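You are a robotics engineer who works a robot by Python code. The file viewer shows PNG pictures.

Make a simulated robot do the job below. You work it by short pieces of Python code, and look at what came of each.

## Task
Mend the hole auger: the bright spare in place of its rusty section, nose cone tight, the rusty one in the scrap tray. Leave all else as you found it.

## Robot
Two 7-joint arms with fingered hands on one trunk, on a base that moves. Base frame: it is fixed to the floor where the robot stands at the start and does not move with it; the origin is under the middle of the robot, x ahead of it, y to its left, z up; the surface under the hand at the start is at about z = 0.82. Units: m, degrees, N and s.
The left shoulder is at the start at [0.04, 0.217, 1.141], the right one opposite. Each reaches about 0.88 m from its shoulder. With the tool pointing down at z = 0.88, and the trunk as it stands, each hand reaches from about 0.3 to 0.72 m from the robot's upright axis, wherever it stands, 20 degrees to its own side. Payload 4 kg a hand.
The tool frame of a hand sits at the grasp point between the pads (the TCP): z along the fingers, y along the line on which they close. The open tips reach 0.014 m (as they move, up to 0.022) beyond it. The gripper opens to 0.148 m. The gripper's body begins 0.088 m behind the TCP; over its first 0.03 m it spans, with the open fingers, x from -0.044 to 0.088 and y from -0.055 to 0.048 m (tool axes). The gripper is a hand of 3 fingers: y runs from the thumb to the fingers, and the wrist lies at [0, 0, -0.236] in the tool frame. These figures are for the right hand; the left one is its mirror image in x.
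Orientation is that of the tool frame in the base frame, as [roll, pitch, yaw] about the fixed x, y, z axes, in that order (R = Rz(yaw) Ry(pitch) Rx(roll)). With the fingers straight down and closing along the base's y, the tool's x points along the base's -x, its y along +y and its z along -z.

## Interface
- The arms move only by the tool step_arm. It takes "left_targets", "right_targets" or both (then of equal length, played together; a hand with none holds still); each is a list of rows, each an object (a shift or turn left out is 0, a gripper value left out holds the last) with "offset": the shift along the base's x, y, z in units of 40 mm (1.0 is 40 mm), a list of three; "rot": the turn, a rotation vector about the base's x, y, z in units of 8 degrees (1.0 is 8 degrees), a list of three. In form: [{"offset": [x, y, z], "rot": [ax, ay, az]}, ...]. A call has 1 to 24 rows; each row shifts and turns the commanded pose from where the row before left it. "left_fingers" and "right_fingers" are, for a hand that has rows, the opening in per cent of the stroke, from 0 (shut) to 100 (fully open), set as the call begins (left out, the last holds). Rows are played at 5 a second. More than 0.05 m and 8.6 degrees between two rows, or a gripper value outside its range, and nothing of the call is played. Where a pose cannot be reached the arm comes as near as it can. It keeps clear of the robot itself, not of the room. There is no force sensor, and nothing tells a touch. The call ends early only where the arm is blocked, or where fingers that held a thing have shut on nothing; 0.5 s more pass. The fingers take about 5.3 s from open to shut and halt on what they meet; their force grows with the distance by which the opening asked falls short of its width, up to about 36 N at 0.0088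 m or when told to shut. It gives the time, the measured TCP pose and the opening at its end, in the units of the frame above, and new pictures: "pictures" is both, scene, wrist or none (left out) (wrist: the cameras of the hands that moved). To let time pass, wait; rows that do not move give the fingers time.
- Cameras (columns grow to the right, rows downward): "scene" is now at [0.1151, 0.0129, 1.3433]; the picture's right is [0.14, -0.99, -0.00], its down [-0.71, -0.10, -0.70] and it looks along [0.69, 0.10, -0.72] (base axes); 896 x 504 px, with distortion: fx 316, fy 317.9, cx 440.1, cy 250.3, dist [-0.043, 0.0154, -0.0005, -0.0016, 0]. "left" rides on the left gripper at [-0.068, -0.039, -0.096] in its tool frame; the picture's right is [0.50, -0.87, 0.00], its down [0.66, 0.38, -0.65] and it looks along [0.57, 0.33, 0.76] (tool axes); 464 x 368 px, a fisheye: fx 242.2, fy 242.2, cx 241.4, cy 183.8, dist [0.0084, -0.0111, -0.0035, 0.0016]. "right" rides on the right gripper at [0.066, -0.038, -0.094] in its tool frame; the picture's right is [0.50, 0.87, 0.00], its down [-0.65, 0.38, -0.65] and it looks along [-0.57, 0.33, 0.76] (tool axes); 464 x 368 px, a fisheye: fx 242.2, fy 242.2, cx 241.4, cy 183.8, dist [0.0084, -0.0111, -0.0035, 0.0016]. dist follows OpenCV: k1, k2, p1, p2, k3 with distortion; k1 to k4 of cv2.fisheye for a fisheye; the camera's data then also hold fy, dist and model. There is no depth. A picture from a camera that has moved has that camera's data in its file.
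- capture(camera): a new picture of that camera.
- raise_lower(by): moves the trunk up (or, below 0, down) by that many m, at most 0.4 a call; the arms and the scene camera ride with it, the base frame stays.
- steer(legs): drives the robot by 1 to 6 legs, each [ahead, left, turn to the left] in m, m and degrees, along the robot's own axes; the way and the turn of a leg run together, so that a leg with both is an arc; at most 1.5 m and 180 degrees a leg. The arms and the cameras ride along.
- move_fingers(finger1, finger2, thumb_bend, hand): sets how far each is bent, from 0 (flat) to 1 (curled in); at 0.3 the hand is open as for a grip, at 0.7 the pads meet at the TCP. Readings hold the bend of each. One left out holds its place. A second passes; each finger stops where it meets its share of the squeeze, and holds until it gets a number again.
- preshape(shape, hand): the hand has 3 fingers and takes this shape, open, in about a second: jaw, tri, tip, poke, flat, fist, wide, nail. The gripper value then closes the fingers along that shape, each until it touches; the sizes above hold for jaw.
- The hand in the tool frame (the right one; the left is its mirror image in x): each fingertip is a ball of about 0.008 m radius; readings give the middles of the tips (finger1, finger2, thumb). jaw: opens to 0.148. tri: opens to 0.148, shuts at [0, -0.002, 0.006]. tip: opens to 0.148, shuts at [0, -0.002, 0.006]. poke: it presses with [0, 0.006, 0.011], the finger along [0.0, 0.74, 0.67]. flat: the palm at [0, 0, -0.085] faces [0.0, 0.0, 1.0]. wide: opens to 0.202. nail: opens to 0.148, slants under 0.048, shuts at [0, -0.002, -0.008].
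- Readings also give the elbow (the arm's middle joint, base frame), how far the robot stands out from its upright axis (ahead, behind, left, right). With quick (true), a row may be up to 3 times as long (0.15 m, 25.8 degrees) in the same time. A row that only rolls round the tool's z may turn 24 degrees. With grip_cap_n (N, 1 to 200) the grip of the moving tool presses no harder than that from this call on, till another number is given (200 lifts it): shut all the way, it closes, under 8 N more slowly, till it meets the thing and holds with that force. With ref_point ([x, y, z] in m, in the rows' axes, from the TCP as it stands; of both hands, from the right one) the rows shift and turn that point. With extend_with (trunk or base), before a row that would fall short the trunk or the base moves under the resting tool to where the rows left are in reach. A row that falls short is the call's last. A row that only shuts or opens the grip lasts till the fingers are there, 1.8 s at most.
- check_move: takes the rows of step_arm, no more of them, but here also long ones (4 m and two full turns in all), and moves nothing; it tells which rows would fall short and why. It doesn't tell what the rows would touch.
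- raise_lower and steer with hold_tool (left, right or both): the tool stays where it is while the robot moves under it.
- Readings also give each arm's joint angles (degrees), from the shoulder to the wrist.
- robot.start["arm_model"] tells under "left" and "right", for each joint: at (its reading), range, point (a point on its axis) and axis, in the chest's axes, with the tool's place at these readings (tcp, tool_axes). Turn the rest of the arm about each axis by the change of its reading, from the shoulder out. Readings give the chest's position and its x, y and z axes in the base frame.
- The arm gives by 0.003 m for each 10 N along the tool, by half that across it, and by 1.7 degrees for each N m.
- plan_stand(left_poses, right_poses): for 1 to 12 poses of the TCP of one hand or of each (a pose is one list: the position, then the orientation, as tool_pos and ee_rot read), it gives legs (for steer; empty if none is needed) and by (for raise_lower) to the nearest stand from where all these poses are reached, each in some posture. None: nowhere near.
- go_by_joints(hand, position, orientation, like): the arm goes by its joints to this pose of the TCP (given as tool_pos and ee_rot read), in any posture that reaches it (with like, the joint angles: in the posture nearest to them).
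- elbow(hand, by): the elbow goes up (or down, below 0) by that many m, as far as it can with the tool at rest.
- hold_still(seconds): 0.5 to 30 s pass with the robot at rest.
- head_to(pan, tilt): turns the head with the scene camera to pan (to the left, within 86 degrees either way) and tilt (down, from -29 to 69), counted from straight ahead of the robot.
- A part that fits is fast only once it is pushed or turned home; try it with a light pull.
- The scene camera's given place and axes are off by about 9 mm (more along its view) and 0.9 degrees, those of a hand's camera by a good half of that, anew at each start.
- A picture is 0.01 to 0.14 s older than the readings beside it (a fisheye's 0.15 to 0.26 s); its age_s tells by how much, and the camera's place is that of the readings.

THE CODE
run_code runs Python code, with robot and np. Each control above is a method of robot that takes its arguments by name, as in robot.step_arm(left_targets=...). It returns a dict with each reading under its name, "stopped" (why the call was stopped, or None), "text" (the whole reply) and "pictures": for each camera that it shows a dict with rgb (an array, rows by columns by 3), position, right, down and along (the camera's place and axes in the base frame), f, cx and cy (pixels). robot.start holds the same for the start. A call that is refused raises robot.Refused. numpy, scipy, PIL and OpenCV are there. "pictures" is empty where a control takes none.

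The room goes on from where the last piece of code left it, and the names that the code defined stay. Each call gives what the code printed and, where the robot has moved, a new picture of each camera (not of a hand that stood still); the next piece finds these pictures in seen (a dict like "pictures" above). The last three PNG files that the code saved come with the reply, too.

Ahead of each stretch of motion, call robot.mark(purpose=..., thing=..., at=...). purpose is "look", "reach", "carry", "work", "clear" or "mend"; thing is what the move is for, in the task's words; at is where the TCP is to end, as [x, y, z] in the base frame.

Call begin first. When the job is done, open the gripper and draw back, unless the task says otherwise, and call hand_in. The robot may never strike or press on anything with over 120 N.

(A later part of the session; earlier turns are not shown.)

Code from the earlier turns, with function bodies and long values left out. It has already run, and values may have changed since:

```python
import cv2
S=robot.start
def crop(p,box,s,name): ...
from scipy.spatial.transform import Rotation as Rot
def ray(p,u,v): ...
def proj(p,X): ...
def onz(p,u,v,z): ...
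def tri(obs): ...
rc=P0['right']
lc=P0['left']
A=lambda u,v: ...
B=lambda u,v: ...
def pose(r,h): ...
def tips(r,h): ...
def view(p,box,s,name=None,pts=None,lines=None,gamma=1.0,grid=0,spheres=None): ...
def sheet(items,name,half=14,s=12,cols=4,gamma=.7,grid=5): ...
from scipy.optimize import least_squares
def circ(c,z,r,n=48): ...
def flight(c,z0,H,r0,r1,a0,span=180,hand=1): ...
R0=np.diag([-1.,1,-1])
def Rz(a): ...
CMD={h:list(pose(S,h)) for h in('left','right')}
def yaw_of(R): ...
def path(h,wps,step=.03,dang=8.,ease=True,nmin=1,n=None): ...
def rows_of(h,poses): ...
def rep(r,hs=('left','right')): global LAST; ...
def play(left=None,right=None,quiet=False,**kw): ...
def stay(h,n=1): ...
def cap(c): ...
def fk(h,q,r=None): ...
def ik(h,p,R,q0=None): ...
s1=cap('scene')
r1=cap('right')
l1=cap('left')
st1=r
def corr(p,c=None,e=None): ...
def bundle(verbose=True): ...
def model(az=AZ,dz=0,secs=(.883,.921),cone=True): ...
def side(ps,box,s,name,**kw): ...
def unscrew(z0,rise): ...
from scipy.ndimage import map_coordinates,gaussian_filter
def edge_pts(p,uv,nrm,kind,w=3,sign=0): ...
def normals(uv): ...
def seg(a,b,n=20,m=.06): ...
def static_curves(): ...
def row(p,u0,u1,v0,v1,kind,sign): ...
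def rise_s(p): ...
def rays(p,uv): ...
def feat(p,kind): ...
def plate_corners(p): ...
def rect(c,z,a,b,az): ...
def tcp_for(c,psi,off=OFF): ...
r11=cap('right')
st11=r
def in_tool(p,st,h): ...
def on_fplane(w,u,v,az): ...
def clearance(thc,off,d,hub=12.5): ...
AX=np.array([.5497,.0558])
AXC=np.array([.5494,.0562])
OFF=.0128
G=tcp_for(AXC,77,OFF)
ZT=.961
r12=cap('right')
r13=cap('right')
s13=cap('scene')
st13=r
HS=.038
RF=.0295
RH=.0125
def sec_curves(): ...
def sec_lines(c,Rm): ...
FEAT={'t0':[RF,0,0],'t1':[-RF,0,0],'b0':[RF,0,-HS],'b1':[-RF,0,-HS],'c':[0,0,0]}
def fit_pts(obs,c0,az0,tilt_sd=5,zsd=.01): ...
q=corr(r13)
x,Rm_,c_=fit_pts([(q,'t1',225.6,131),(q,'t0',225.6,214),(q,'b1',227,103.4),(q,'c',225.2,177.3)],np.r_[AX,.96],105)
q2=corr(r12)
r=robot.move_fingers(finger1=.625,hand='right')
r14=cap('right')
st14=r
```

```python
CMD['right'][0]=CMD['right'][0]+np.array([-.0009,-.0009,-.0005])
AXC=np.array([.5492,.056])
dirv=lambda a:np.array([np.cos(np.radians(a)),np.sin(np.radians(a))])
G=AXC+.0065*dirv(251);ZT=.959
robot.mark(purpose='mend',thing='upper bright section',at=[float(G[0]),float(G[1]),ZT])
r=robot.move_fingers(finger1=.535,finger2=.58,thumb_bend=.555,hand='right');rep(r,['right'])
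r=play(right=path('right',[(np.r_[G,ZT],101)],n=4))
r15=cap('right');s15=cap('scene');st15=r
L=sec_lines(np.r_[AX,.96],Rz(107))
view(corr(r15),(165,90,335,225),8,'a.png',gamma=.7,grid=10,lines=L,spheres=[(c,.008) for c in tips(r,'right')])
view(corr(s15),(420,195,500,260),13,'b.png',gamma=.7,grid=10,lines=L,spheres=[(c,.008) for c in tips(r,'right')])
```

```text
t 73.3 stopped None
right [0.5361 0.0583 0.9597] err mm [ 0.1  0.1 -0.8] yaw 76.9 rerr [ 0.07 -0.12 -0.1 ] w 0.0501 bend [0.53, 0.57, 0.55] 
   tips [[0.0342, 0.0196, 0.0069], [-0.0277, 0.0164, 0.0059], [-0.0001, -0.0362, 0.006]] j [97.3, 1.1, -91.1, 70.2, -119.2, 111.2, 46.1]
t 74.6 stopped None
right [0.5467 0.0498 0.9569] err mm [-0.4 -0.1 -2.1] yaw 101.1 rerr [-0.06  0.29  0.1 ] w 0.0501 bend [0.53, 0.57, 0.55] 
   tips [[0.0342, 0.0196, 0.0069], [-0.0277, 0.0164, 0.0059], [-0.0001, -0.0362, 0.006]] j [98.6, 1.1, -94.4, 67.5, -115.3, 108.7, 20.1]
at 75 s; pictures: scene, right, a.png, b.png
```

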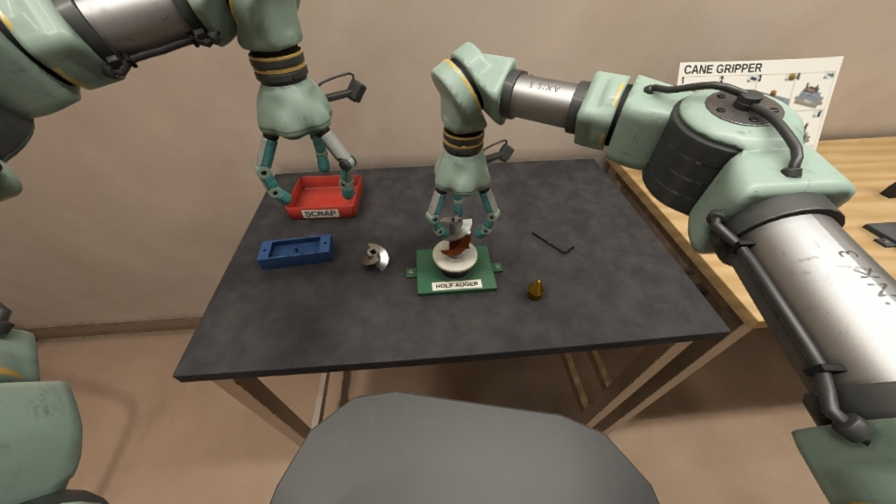

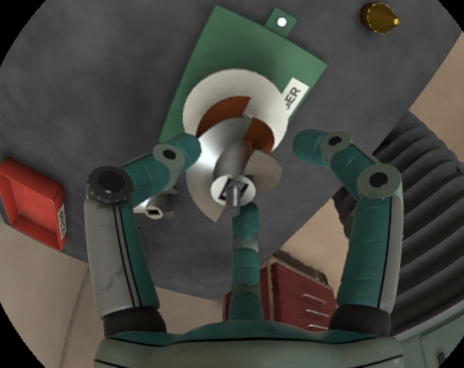

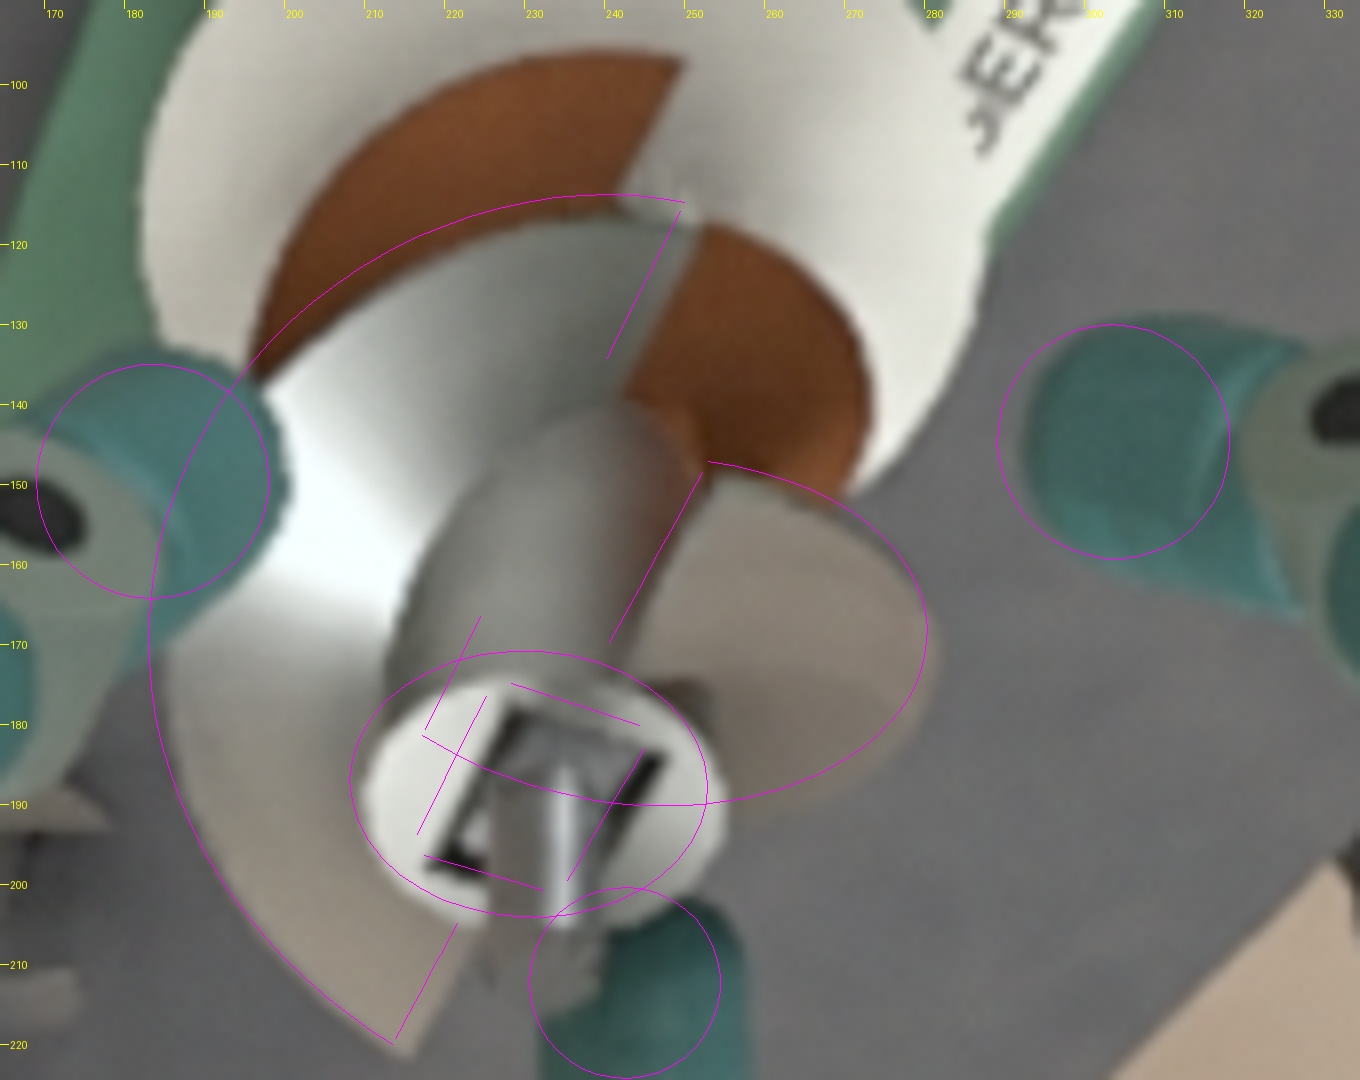

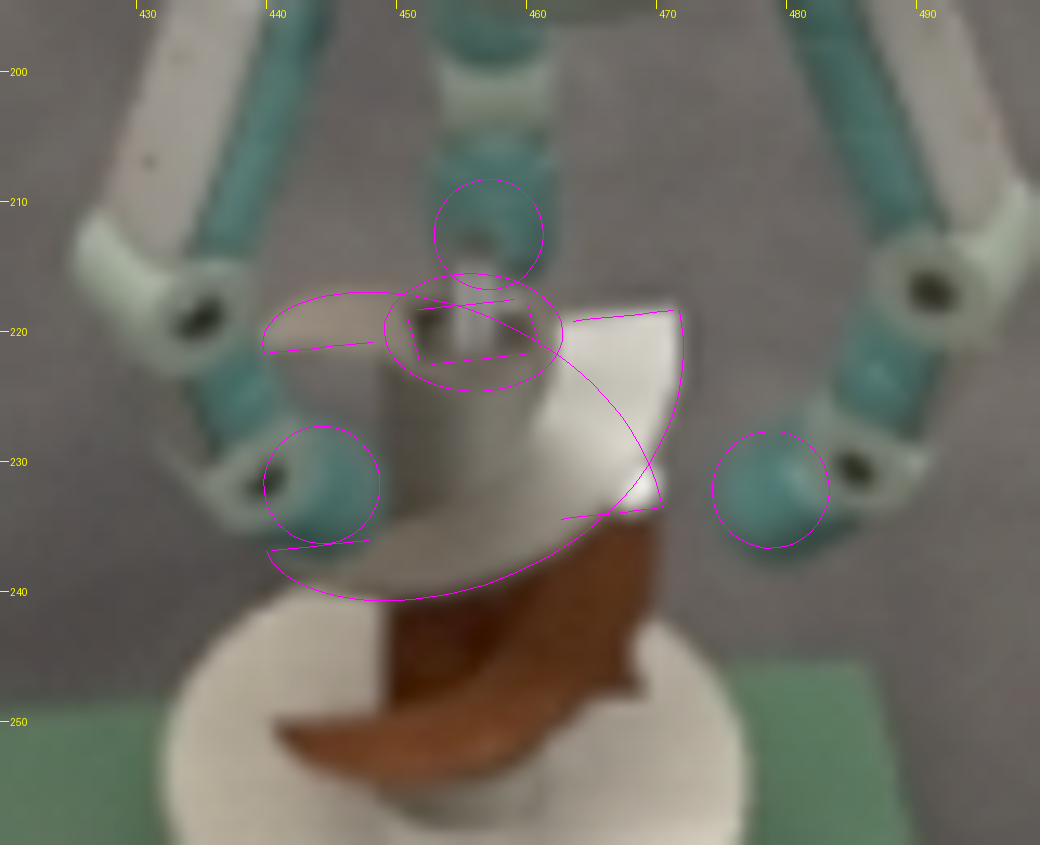

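```python
PAIRS={'right':[(rc,S),(r1,st1),(r11,st11),(r13,st13),(r14,st14),(r15,st15)],'left':[(lc,S),(l1,st1)]}
def hand_cam(p):
    """camera in a z-up frame fixed to the hand (origin TCP, axes = base axes at yaw 0)"""
    h=p['cam'];W=[in_tool({**a,'e':0},st,h) for a,st in PAIRS[h]];w=dict(p)
    for k in('position','right','down','along'):w[k]=R0@np.mean([x[k] for x in W],0)
    return w
def at_pose(p,t,R):
    w=hand_cam(p);M=R@R0.T
    w['position']=t+M@w['position']
    for k in('right','down','along'):w[k]=M@w[k]
    return w
def rel_tips(st,h,x,Rm_):
    T=(np.array(st[h+'_fingertips'])@R0.T-x[:3])@Rm_*1000
    for t in T:
        th=(-np.degrees(np.arctan2(t[1],t[0])))%180;print('  r %.1f theta %.0f depth %.1f flight depth %.1f'%(np.hypot(t[0],t[1]),th,-t[2],38*th/180))
w=hand_cam(r15);print(w['position'])
x,Rm_,c_=fit_pts([(w,'t1',254.3,149),(w,'t0',215.4,222.3),(w,'b1',252.5,117.2),(w,'c',232.7,190.2),(w,[-.0086,-.0058,0],228,177.6),(w,[-.0086,.0058,0],248.2,183.8),(w,[.0086,-.0058,0],217.2,198.4)],np.array([0,0,0.]),6,tilt_sd=1);print(x,c_)
rel_tips(st15,'right',x,Rm_)
view(w,(165,90,335,225),8,'a.png',gamma=.7,grid=10,lines=sec_lines(x[:3],Rm_),spheres=[(c,.008) for c in np.array(st15['right_fingertips'])@R0.T])
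```

```text
[-0.0757 -0.0443  0.103 ]
[ 0.0059 -0.0039  0.0037  0.7428  0.0152  6.5892] 5.2836709932335335
  r 46.4 theta 37 depth 10.9 flight depth 7.8
  r 29.7 theta 144 depth 9.8 flight depth 30.3
  r 32.9 theta 107 depth 9.3 flight depth 22.5
at 75 s; pictures: a.png
```

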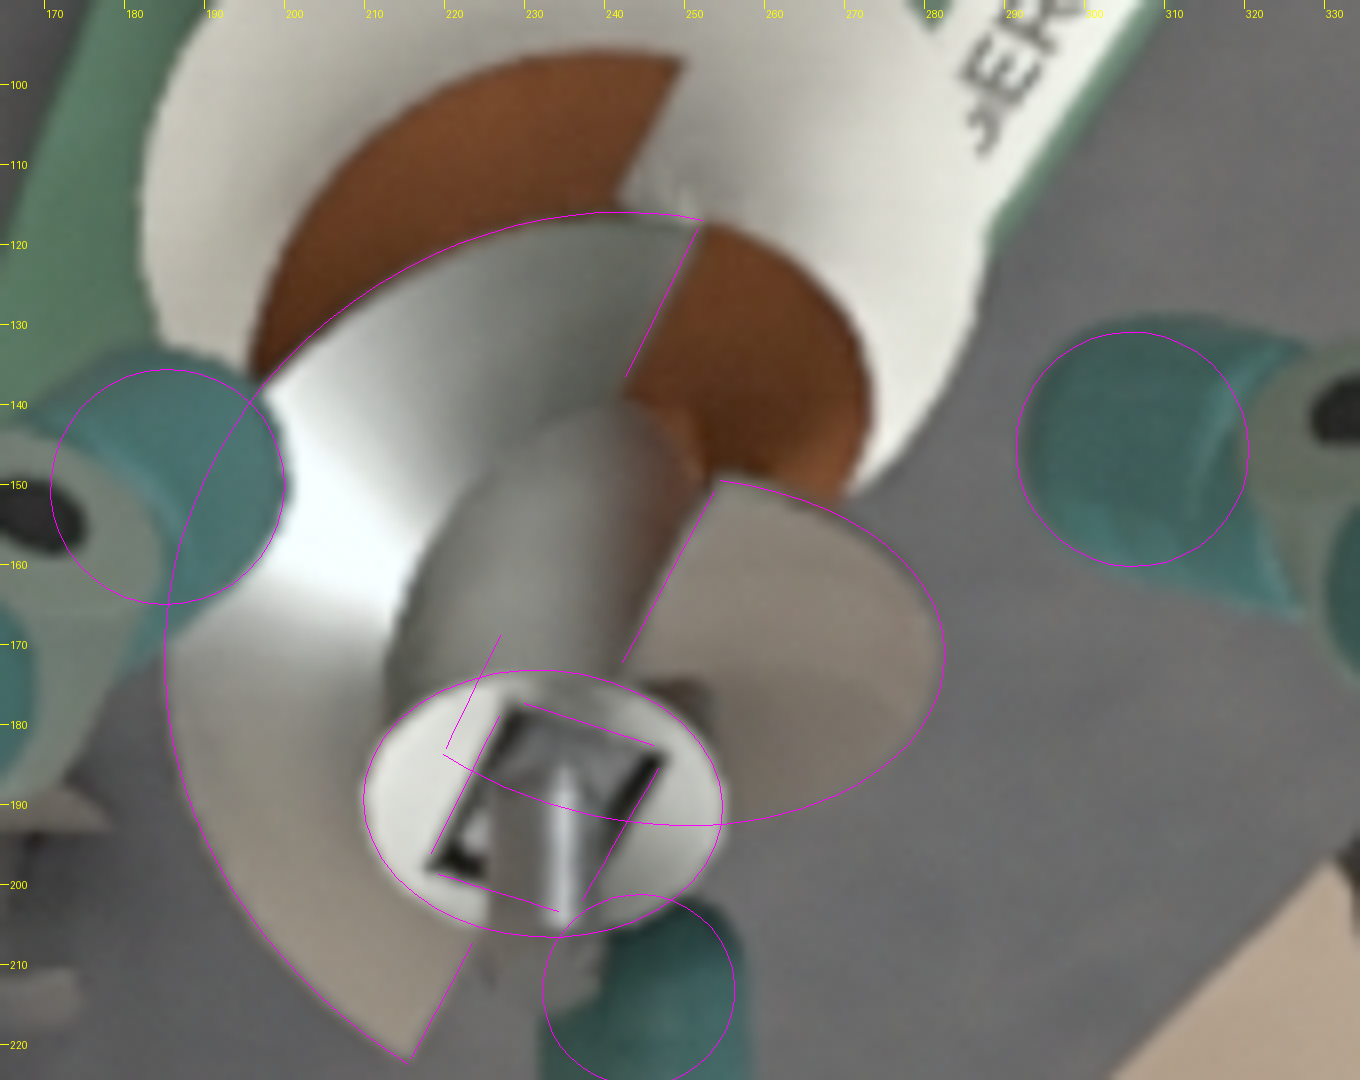

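```python
ZT=.9615
robot.mark(purpose='reach',thing='upper bright section',at=[float(G[0]),float(G[1]),ZT])
r=play(right=path('right',[(np.r_[G,ZT],101)],n=1))
r=robot.move_fingers(finger1=.60,finger2=.643,thumb_bend=.643,hand='right');rep(r,['right'])
r16=cap('right');s16=cap('scene');st16=r;PAIRS['right'].append((r16,r))
view(hand_cam(r16),(165,90,335,225),8,'a.png',gamma=.7,grid=10,spheres=[(c,.008) for c in np.array(r['right_fingertips'])@R0.T])
side((s15,s16),(425,195,495,260),11,'b.png')
```

```text
t 75.2 stopped None
right [0.5464 0.0495 0.96  ] err mm [-0.7 -0.4 -1.5] yaw 101.1 rerr [-0.06  0.29  0.1 ] w 0.0501 bend [0.53, 0.57, 0.55] 
   tips [[0.0342, 0.0196, 0.0069], [-0.0277, 0.0164, 0.0059], [-0.0001, -0.0362, 0.006]] j [98.9, 1.2, -94.3, 67.5, -115.2, 108.9, 20.1]
t 76.6 stopped None
right [0.5468 0.0492 0.9599] err mm [-0.3 -0.7 -1.6] yaw 101.0 rerr [-0.04  0.2   0.  ] w 0.026 bend [0.6, 0.63, 0.64] 
   tips [[0.0228, 0.0139, 0.0057], [-0.0185, 0.0115, 0.0055], [0.0, -0.0198, 0.0063]] j [98.9, 1.2, -94.3, 67.6, -115.2, 108.8, 20.2]
at 77 s; pictures: scene, right, a.png, b.png
```

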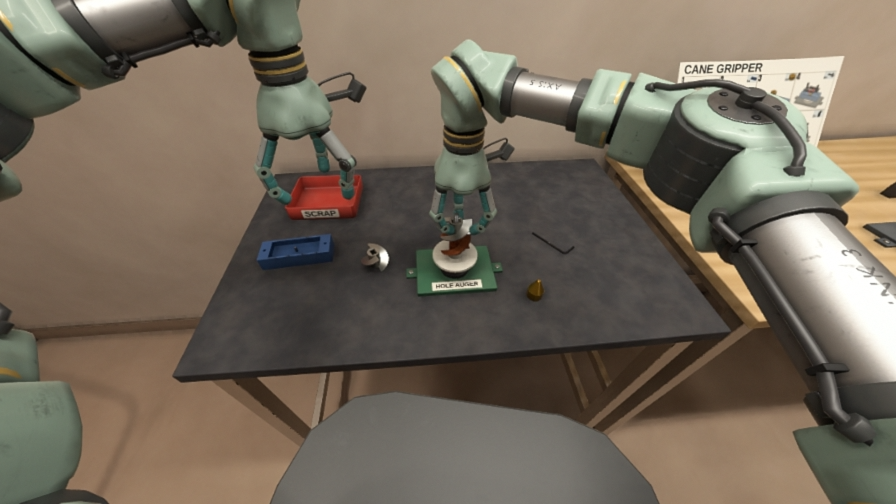

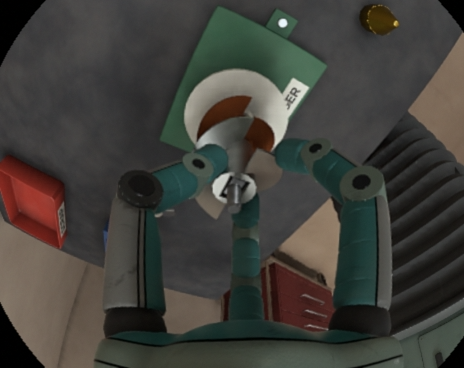

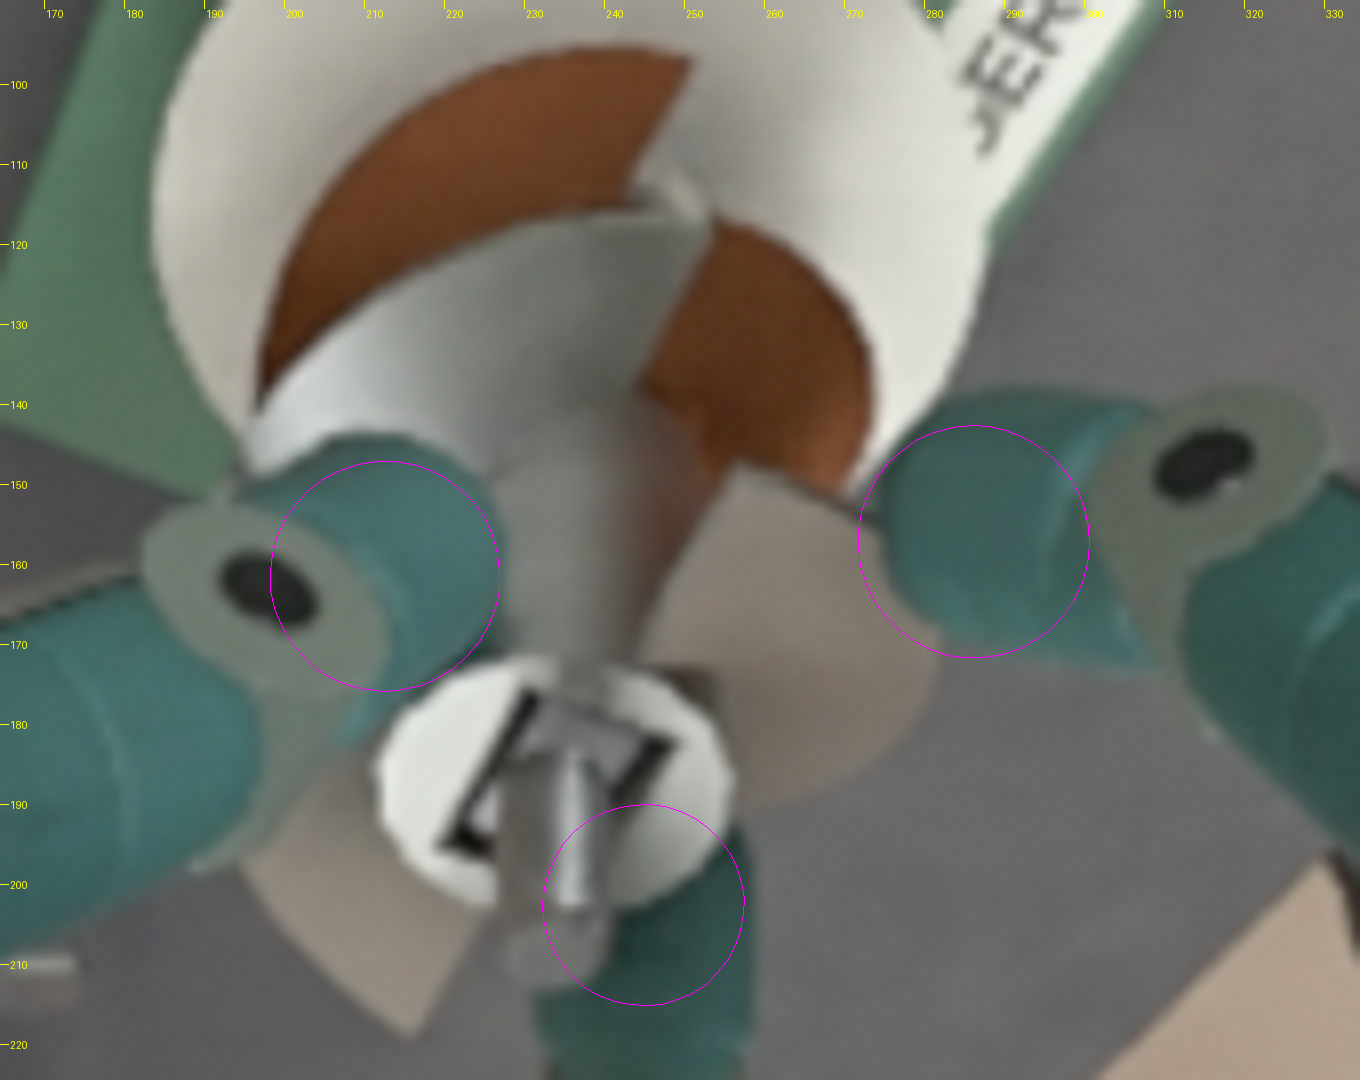

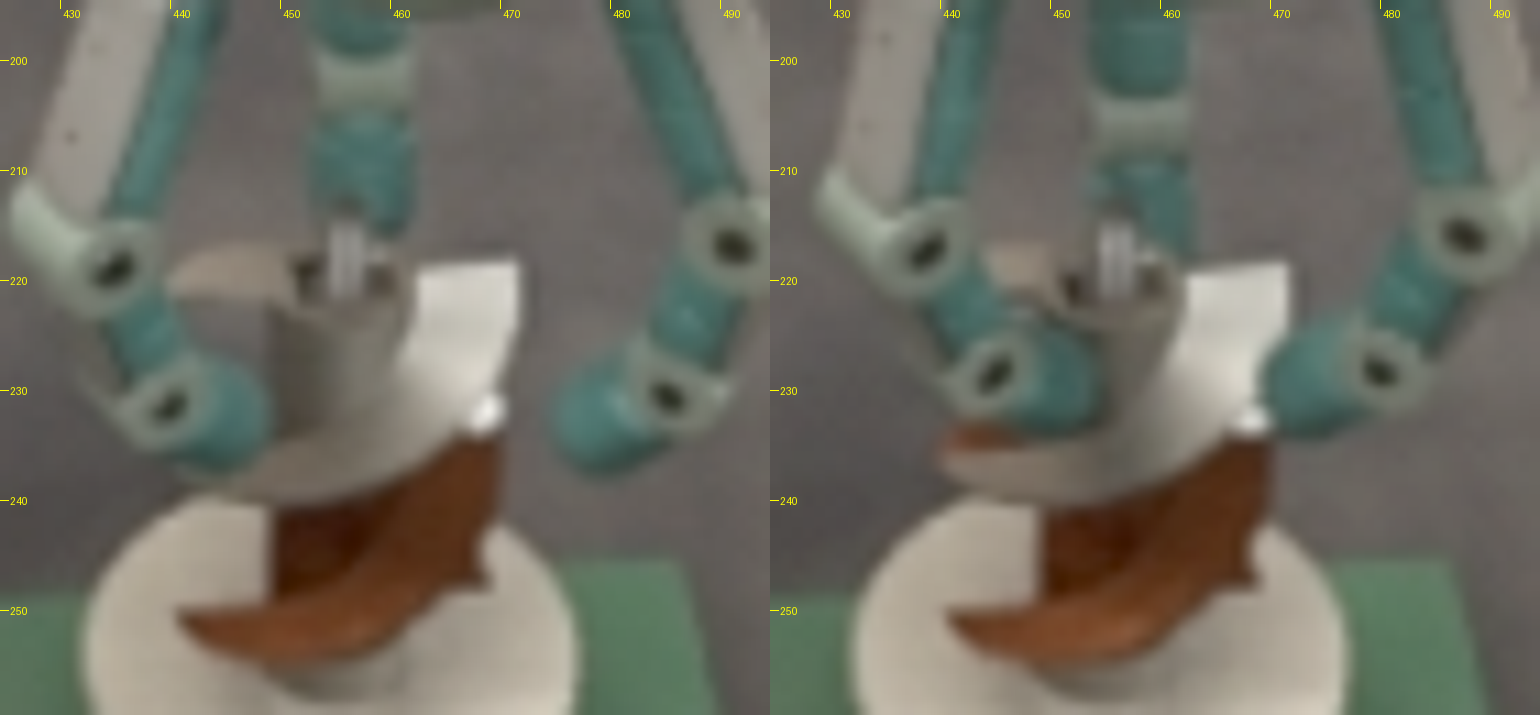

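```python
r=robot.move_fingers(finger1=.618,hand='right');rep(r,['right'])
r17=cap('right');s17=cap('scene');st17=r;PAIRS['right'].append((r17,r))
side((r16,r17),(185,110,315,225),6,'a.png')
```

```text
t 77.9 stopped None
right [0.5463 0.0491 0.9594] err mm [-0.8 -0.8 -2.1] yaw 101.0 rerr [-0.06  0.29  0.  ] w 0.0269 bend [0.6, 0.63, 0.63] 
   tips [[0.0239, 0.0139, 0.005], [-0.0185, 0.0115, 0.0055], [0.0012, -0.0211, 0.0061]] j [98.9, 1.1, -94.4, 67.5, -115.2, 108.9, 20.1]
at 78 s; pictures: scene, a.png
```

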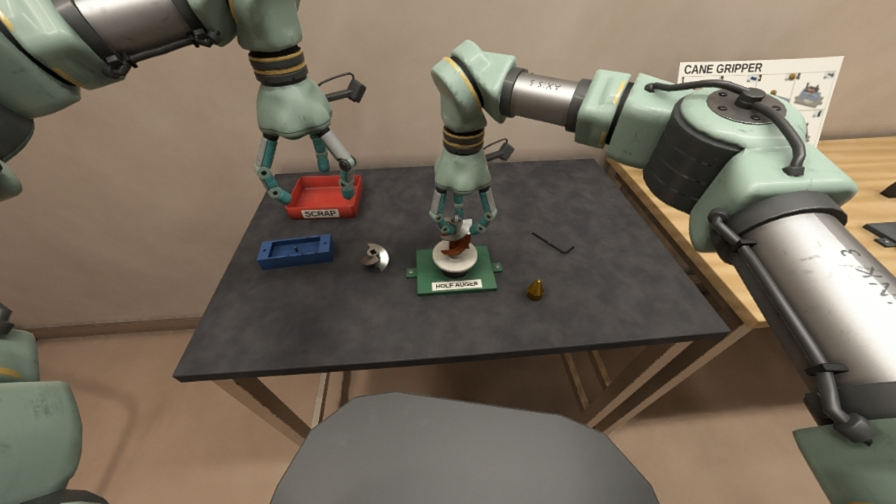

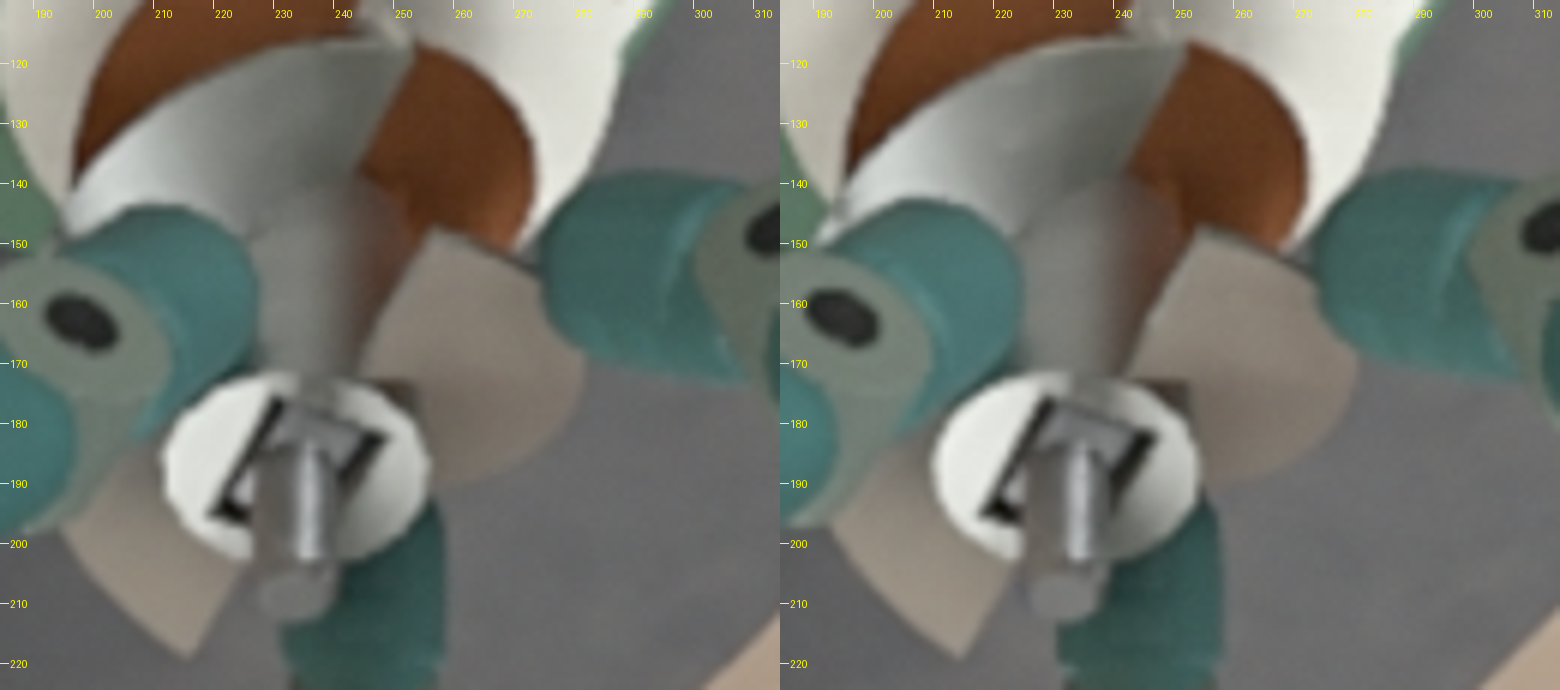

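```python
robot.mark(purpose='carry',thing='upper bright section',at=[float(G[0]),float(G[1]),1.028])
r=play(right=path('right',[(np.r_[G,ZT+.012],101)],n=3))
r18=cap('right')
if r['right_tool_pos'][2]>ZT+.007:
    r=play(right=path('right',[(np.r_[G,1.028],101)],step=.009))
r19=cap('right');s19=cap('scene');st19=r;PAIRS['right'].append((r19,r))
side((r17,r18,r19),(185,85,305,225),4.5,'a.png')
side((s17,s19),(420,165,500,270),9,'b.png')
```

```text
t 79.2 stopped None
right [0.5466 0.0492 0.9729] err mm [-0.5 -0.7 -0.6] yaw 101.0 rerr [-0.06  0.29  0.  ] w 0.0256 bend [0.6, 0.63, 0.63] 
   tips [[0.023, 0.0127, 0.0052], [-0.017, 0.0102, 0.0056], [-0.0004, -0.02, 0.0064]] j [100.2, 1.1, -94.2, 67.2, -114.5, 109.9, 19.3]
t 81.3 stopped None
right [0.5471 0.0495 1.0263] err mm [ 0.  -0.4 -1.7] yaw 101.0 rerr [-0.06  0.29  0.  ] w 0.0253 bend [0.61, 0.63, 0.64] 
   tips [[0.0217, 0.0128, 0.0063], [-0.017, 0.0102, 0.0056], [-0.0002, -0.0206, 0.0059]] j [106.1, 0.0, -94.3, 63.3, -111.6, 114.5, 14.4]
at 81 s; pictures: scene, right, a.png, b.png
```

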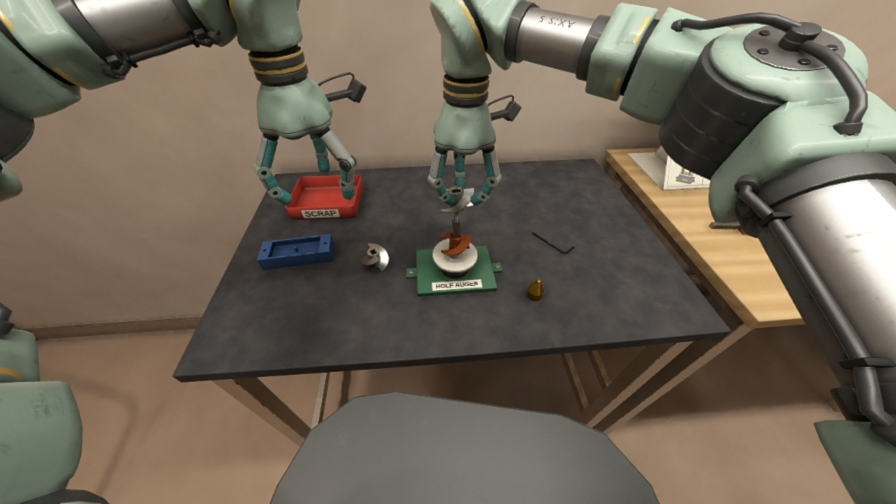

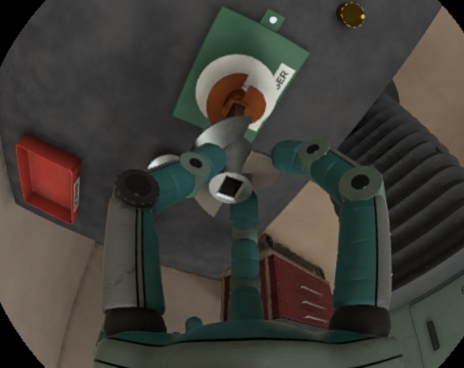

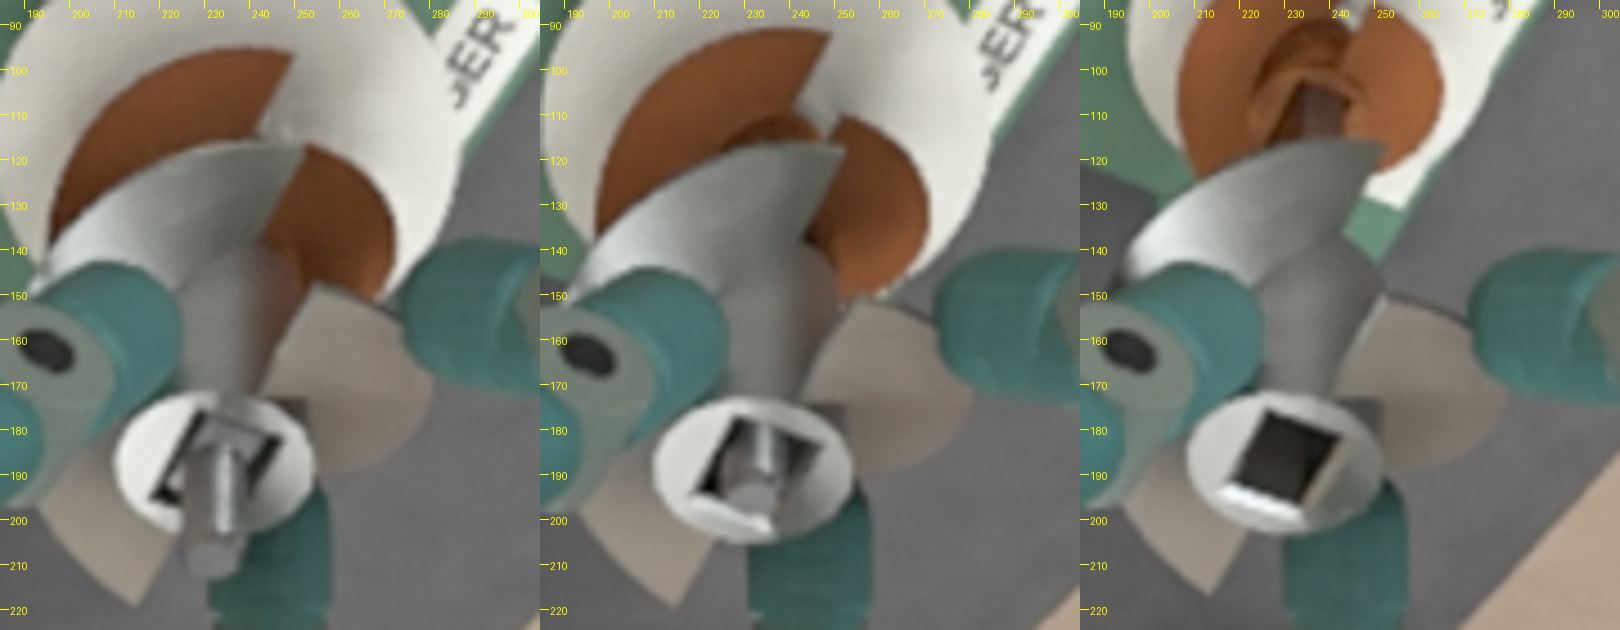

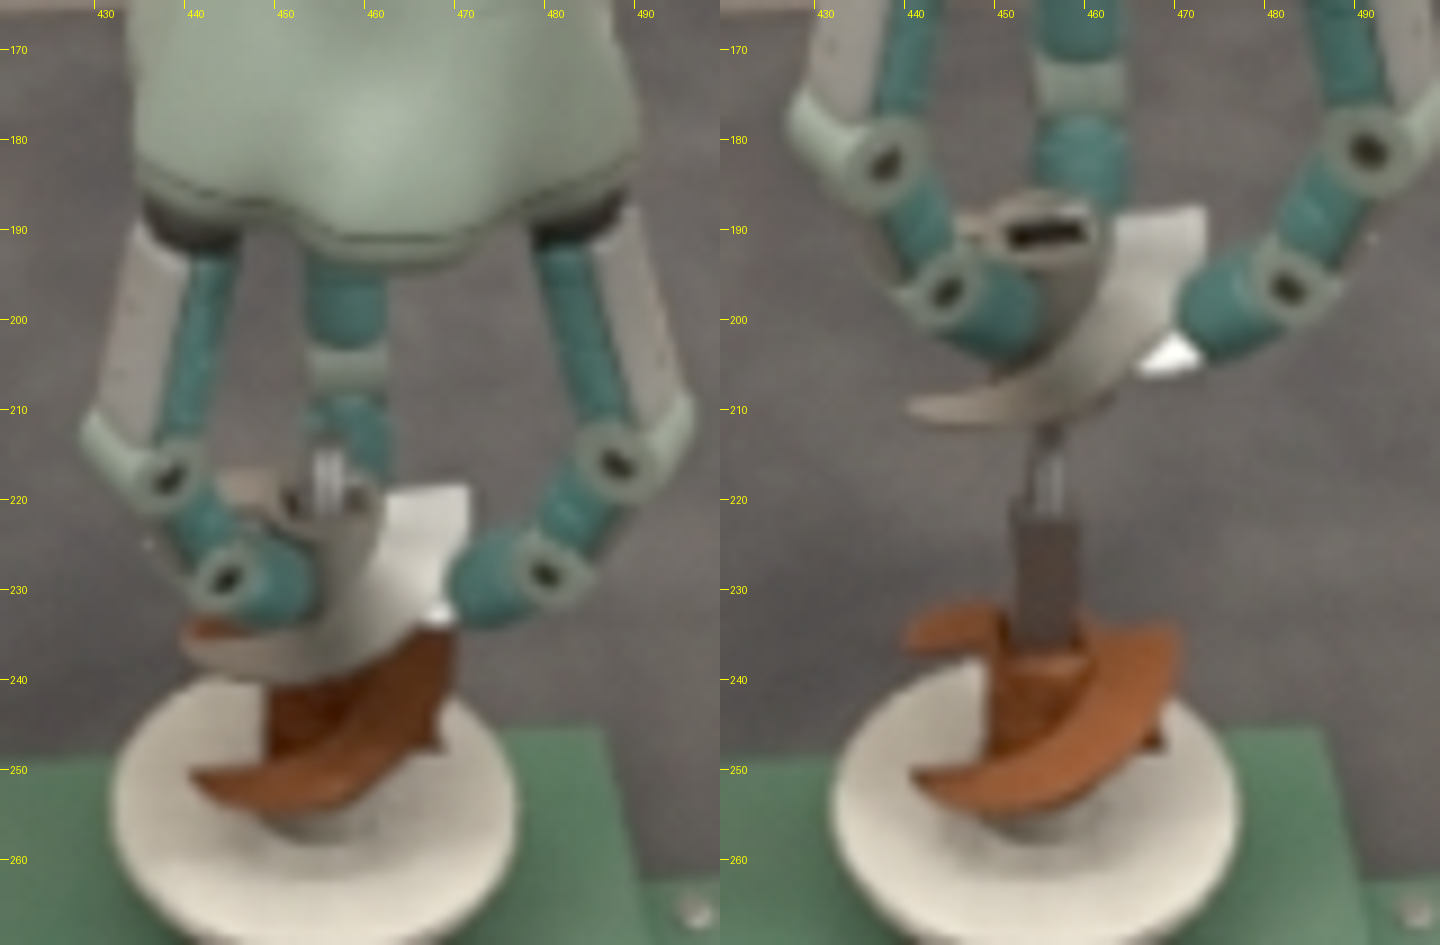

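```python
def visible(P,o):
    """P: points in the section frame, o: camera in the section frame"""
    ok=np.ones(len(P),bool);s=np.arange(.0025,.09,.0005)
    for i,p in enumerate(P):
        d=(o-p)/np.linalg.norm(o-p);Q=p+s[:,None]*d;rr=np.hypot(Q[:,0],Q[:,1]);inz=(Q[:,2]<0)&(Q[:,2]>-HS)
        if (inz&(rr<RH+.0007)).any(): ok[i]=False;continue
        f=np.sin(np.arctan2(Q[:,1],Q[:,0])-np.pi*(Q[:,2]+HS)/HS)
        if ((f[:-1]*f[1:]<0)&(Q[1:,2]<.001)&(Q[1:,2]>-HS)&(rr[1:]<RF+.001)).any(): ok[i]=False
    return ok
def Rsec(x): return Rot.from_rotvec([x[3],x[4],0],degrees=True).as_matrix()@Rz(x[5])
def fit_edges(views,x0,ws=(4,3,2,1.5),tilt_sd=6,out=None):
    x=np.array(x0,float)
    for w_ in ws:
        data=[]
        for q,wt in views:
            Rm=Rsec(x);o=Rm.T@(q['position']-x[:3])
            teal=cv2.dilate((gaussian_filter(feat(q,'green'),.7)>.06).astype(np.uint8)*(q['rgb'][...,2].astype(int)>q['rgb'][...,1].astype(int)*.88).astype(np.uint8),np.ones((5,5),np.uint8))
            for L in sec_curves():
                uv=proj(q,L@Rm.T+x[:3]);n=normals(uv);e,st=edge_pts(q,uv,n,'Y',w_)
                ok=visible(L,o)&(st>.012)&(map_coordinates(teal,[e[:,1],e[:,0]],order=0)==0)
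                if ok.any(): data.append((q,L[ok],e[ok],n[ok],wt))
        def f(y): return np.concatenate([((proj(q,L@Rsec(y).T+y[:3])-e)*n).sum(1)*wt for q,L,e,n,wt in data]+[y[3:5]/tilt_sd])
        s=least_squares(f,x,x_scale=[.001]*3+[1]*3,loss='cauchy',f_scale=.6);x=s.x
    return x,round(float(np.median(np.abs(s.fun))),2),len(s.fun)
x15,*e=fit_edges([(hand_cam(r15),1)],[.0059,-.0039,.0037,0,0,6.6]);print(x15,e)
x17,*e=fit_edges([(hand_cam(r17),1)],[.0059,-.0039,.001,0,0,6]);print(x17,e);rel_tips(st17,'right',x17,Rsec(x17))
x18,*e=fit_edges([(hand_cam(r18),1)],x17);print(x18,e)
x19,*e=fit_edges([(hand_cam(r19),1)],x18);print(x19,e);rel_tips(st19,'right',x19,Rsec(x19))
view(hand_cam(r19),(175,100,315,225),8,'a.png',gamma=.7,grid=10,lines=sec_lines(x19[:3],Rsec(x19)))
for a,b in[((284.3,205.5),(66.5,112.5)),((355,204.5),(111.3,12.5)),((298.3,176.5),(14.3,82))]: print(tri([(corr(s1),*a),(corr(l1),*b)]))
print(onz(corr(s1),361,175,.857))
for pk,ps_ in[((.56,-.16,1.02),86),((.56,-.15,1.01),83)]:
    print(proj(at_pose(r19,np.array(pk),Rz(ps_)@R0),[[.549,.056,z] for z in(.88,.975,1.02)]))
```

```text
[ 0.0076 -0.0033  0.0021  0.649  -0.2073  6.2657] [0.22, 151]
[ 0.008  -0.0033 -0.0004  0.7415 -0.1469  5.3026] [0.2, 135]
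  r 36.2 theta 34 depth 4.8 flight depth 7.1
  r 18.1 theta 131 depth 5.4 flight depth 27.6
  r 20.1 theta 123 depth 5.5 flight depth 25.9
[ 0.0087 -0.0031  0.0001  0.292   1.3573  5.0652] [0.22, 132]
[ 0.0099 -0.0039 -0.0021  2.1495  3.1173  5.6746] [0.18, 121]
  r 35.4 theta 33 depth 6.5 flight depth 7.0
  r 15.7 theta 123 depth 3.6 flight depth 26.0
  r 19.4 theta 125 depth 3.7 flight depth 26.4
(array([0.6613, 0.4878, 0.8594]), [0.00024606283010331705, 0.0002460628301033953])
(array([0.668 , 0.3069, 0.8759]), [0.0018551106344357607, 0.0018551106344356803])
(array([0.8057, 0.5254, 0.8443]), [0.00042660178208571713, 0.0004266017820856622])
[0.8174 0.3432 0.857 ]
[[189.5343 221.5024]
 [180.2173 275.1394]
 [175.5598 306.073 ]]
[[197.2843 224.4519]
 [189.1644 280.6053]
 [185.1397 313.0113]]
at 81 s; pictures: a.png
```

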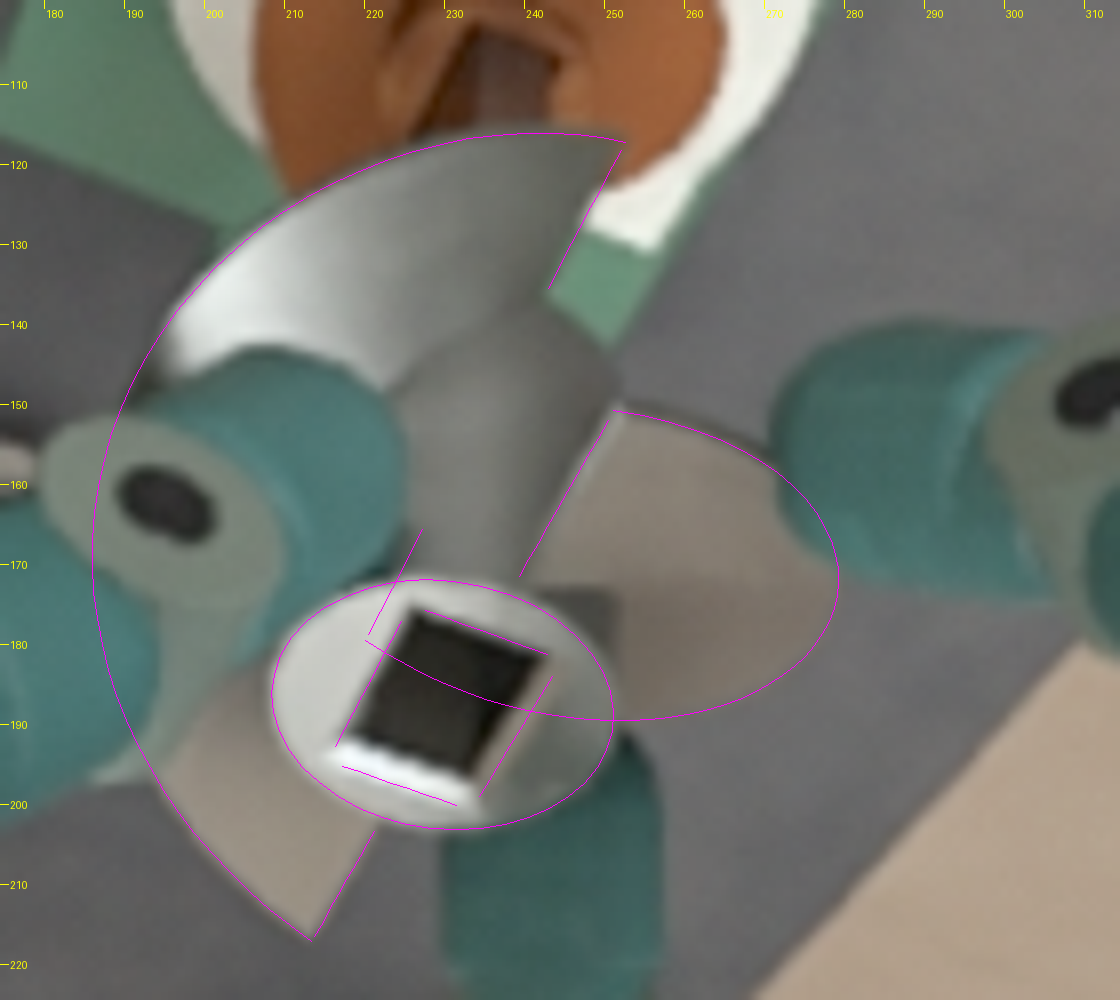

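```python
RF=.0291;RH=.0124;HS=.0375
CMD['left'][0]=CMD['left'][0]+np.array([-.0003,.0007,-.001])
GL=AXC+.0065*dirv(250)
robot.mark(purpose='reach',thing='rusty section',at=[float(GL[0]),float(GL[1]),.922])
pr=path('right',[(np.array([.555,-.04,1.03]),94),(np.array([.56,-.16,1.025]),85)],step=.032)
pl=path('left',[(np.array([.54,.10,1.025]),-19),(np.r_[GL,1.003],-20)],step=.022)
print(len(pr),len(pl))
r=play(left=stay('left',2)+pl,right=pr,left_fingers=43)
r20=cap('right');l20=cap('left');s20=cap('scene');st20=r;PAIRS['right'].append((r20,r));PAIRS['left'].append((l20,r))
for p in(r15,r17,r19,r20): print(fit_edges([(hand_cam(p),1)],x15 if p is r15 else x19))
side((r19,r20),(185,100,315,225),6,'a.png')
view(corr(l20),(170,40,330,200),7,'b.png',gamma=.7,grid=10,lines=sec_lines(np.r_[AX,.922],Rz(106))+[circ(AX,.975,.004),circ(AX,.869,.045)])
```

```text
8 12
t 85.3 stopped None
left [0.5467 0.0479 1.0058] err mm [-0.3 -2.   2.8] yaw -19.8 rerr [-0.09  0.03  0.2 ] w 0.0633 bend [0.53, 0.53, 0.53] 
   tips [[-0.0349, 0.0206, 0.006], [0.0338, 0.0193, 0.0068], [-0.0009, -0.0401, 0.0064]] j [102.3, 15.4, -91.0, 79.0, -117.4, 115.7, -84.5]
right [ 0.56   -0.1598  1.0242] err mm [ 0.   0.2 -0.8] yaw 84.9 rerr [ 0.01  0.1  -0.1 ] w 0.0253 bend [0.61, 0.63, 0.64] 
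   tips [[0.0217, 0.0128, 0.0063], [-0.017, 0.0102, 0.0056], [-0.0002, -0.0206, 0.0059]] j [106.7, 28.0, -96.0, 81.1, -114.3, 115.4, 19.5]
(array([ 0.0064, -0.0038,  0.0034,  0.5303, -0.0691,  6.2246]), 0.22, 148)
(array([ 0.0068, -0.0039,  0.001 ,  0.6703, -0.0508,  5.2663]), 0.21, 136)
(array([ 0.0087, -0.0044, -0.0008,  2.0885,  3.1974,  5.6568]), 0.19, 121)
(array([ 0.0094, -0.0039, -0.0021,  0.8317,  2.059 ,  5.2826]), 0.27, 106)
at 85 s; pictures: scene, right, left, a.png, b.png
```

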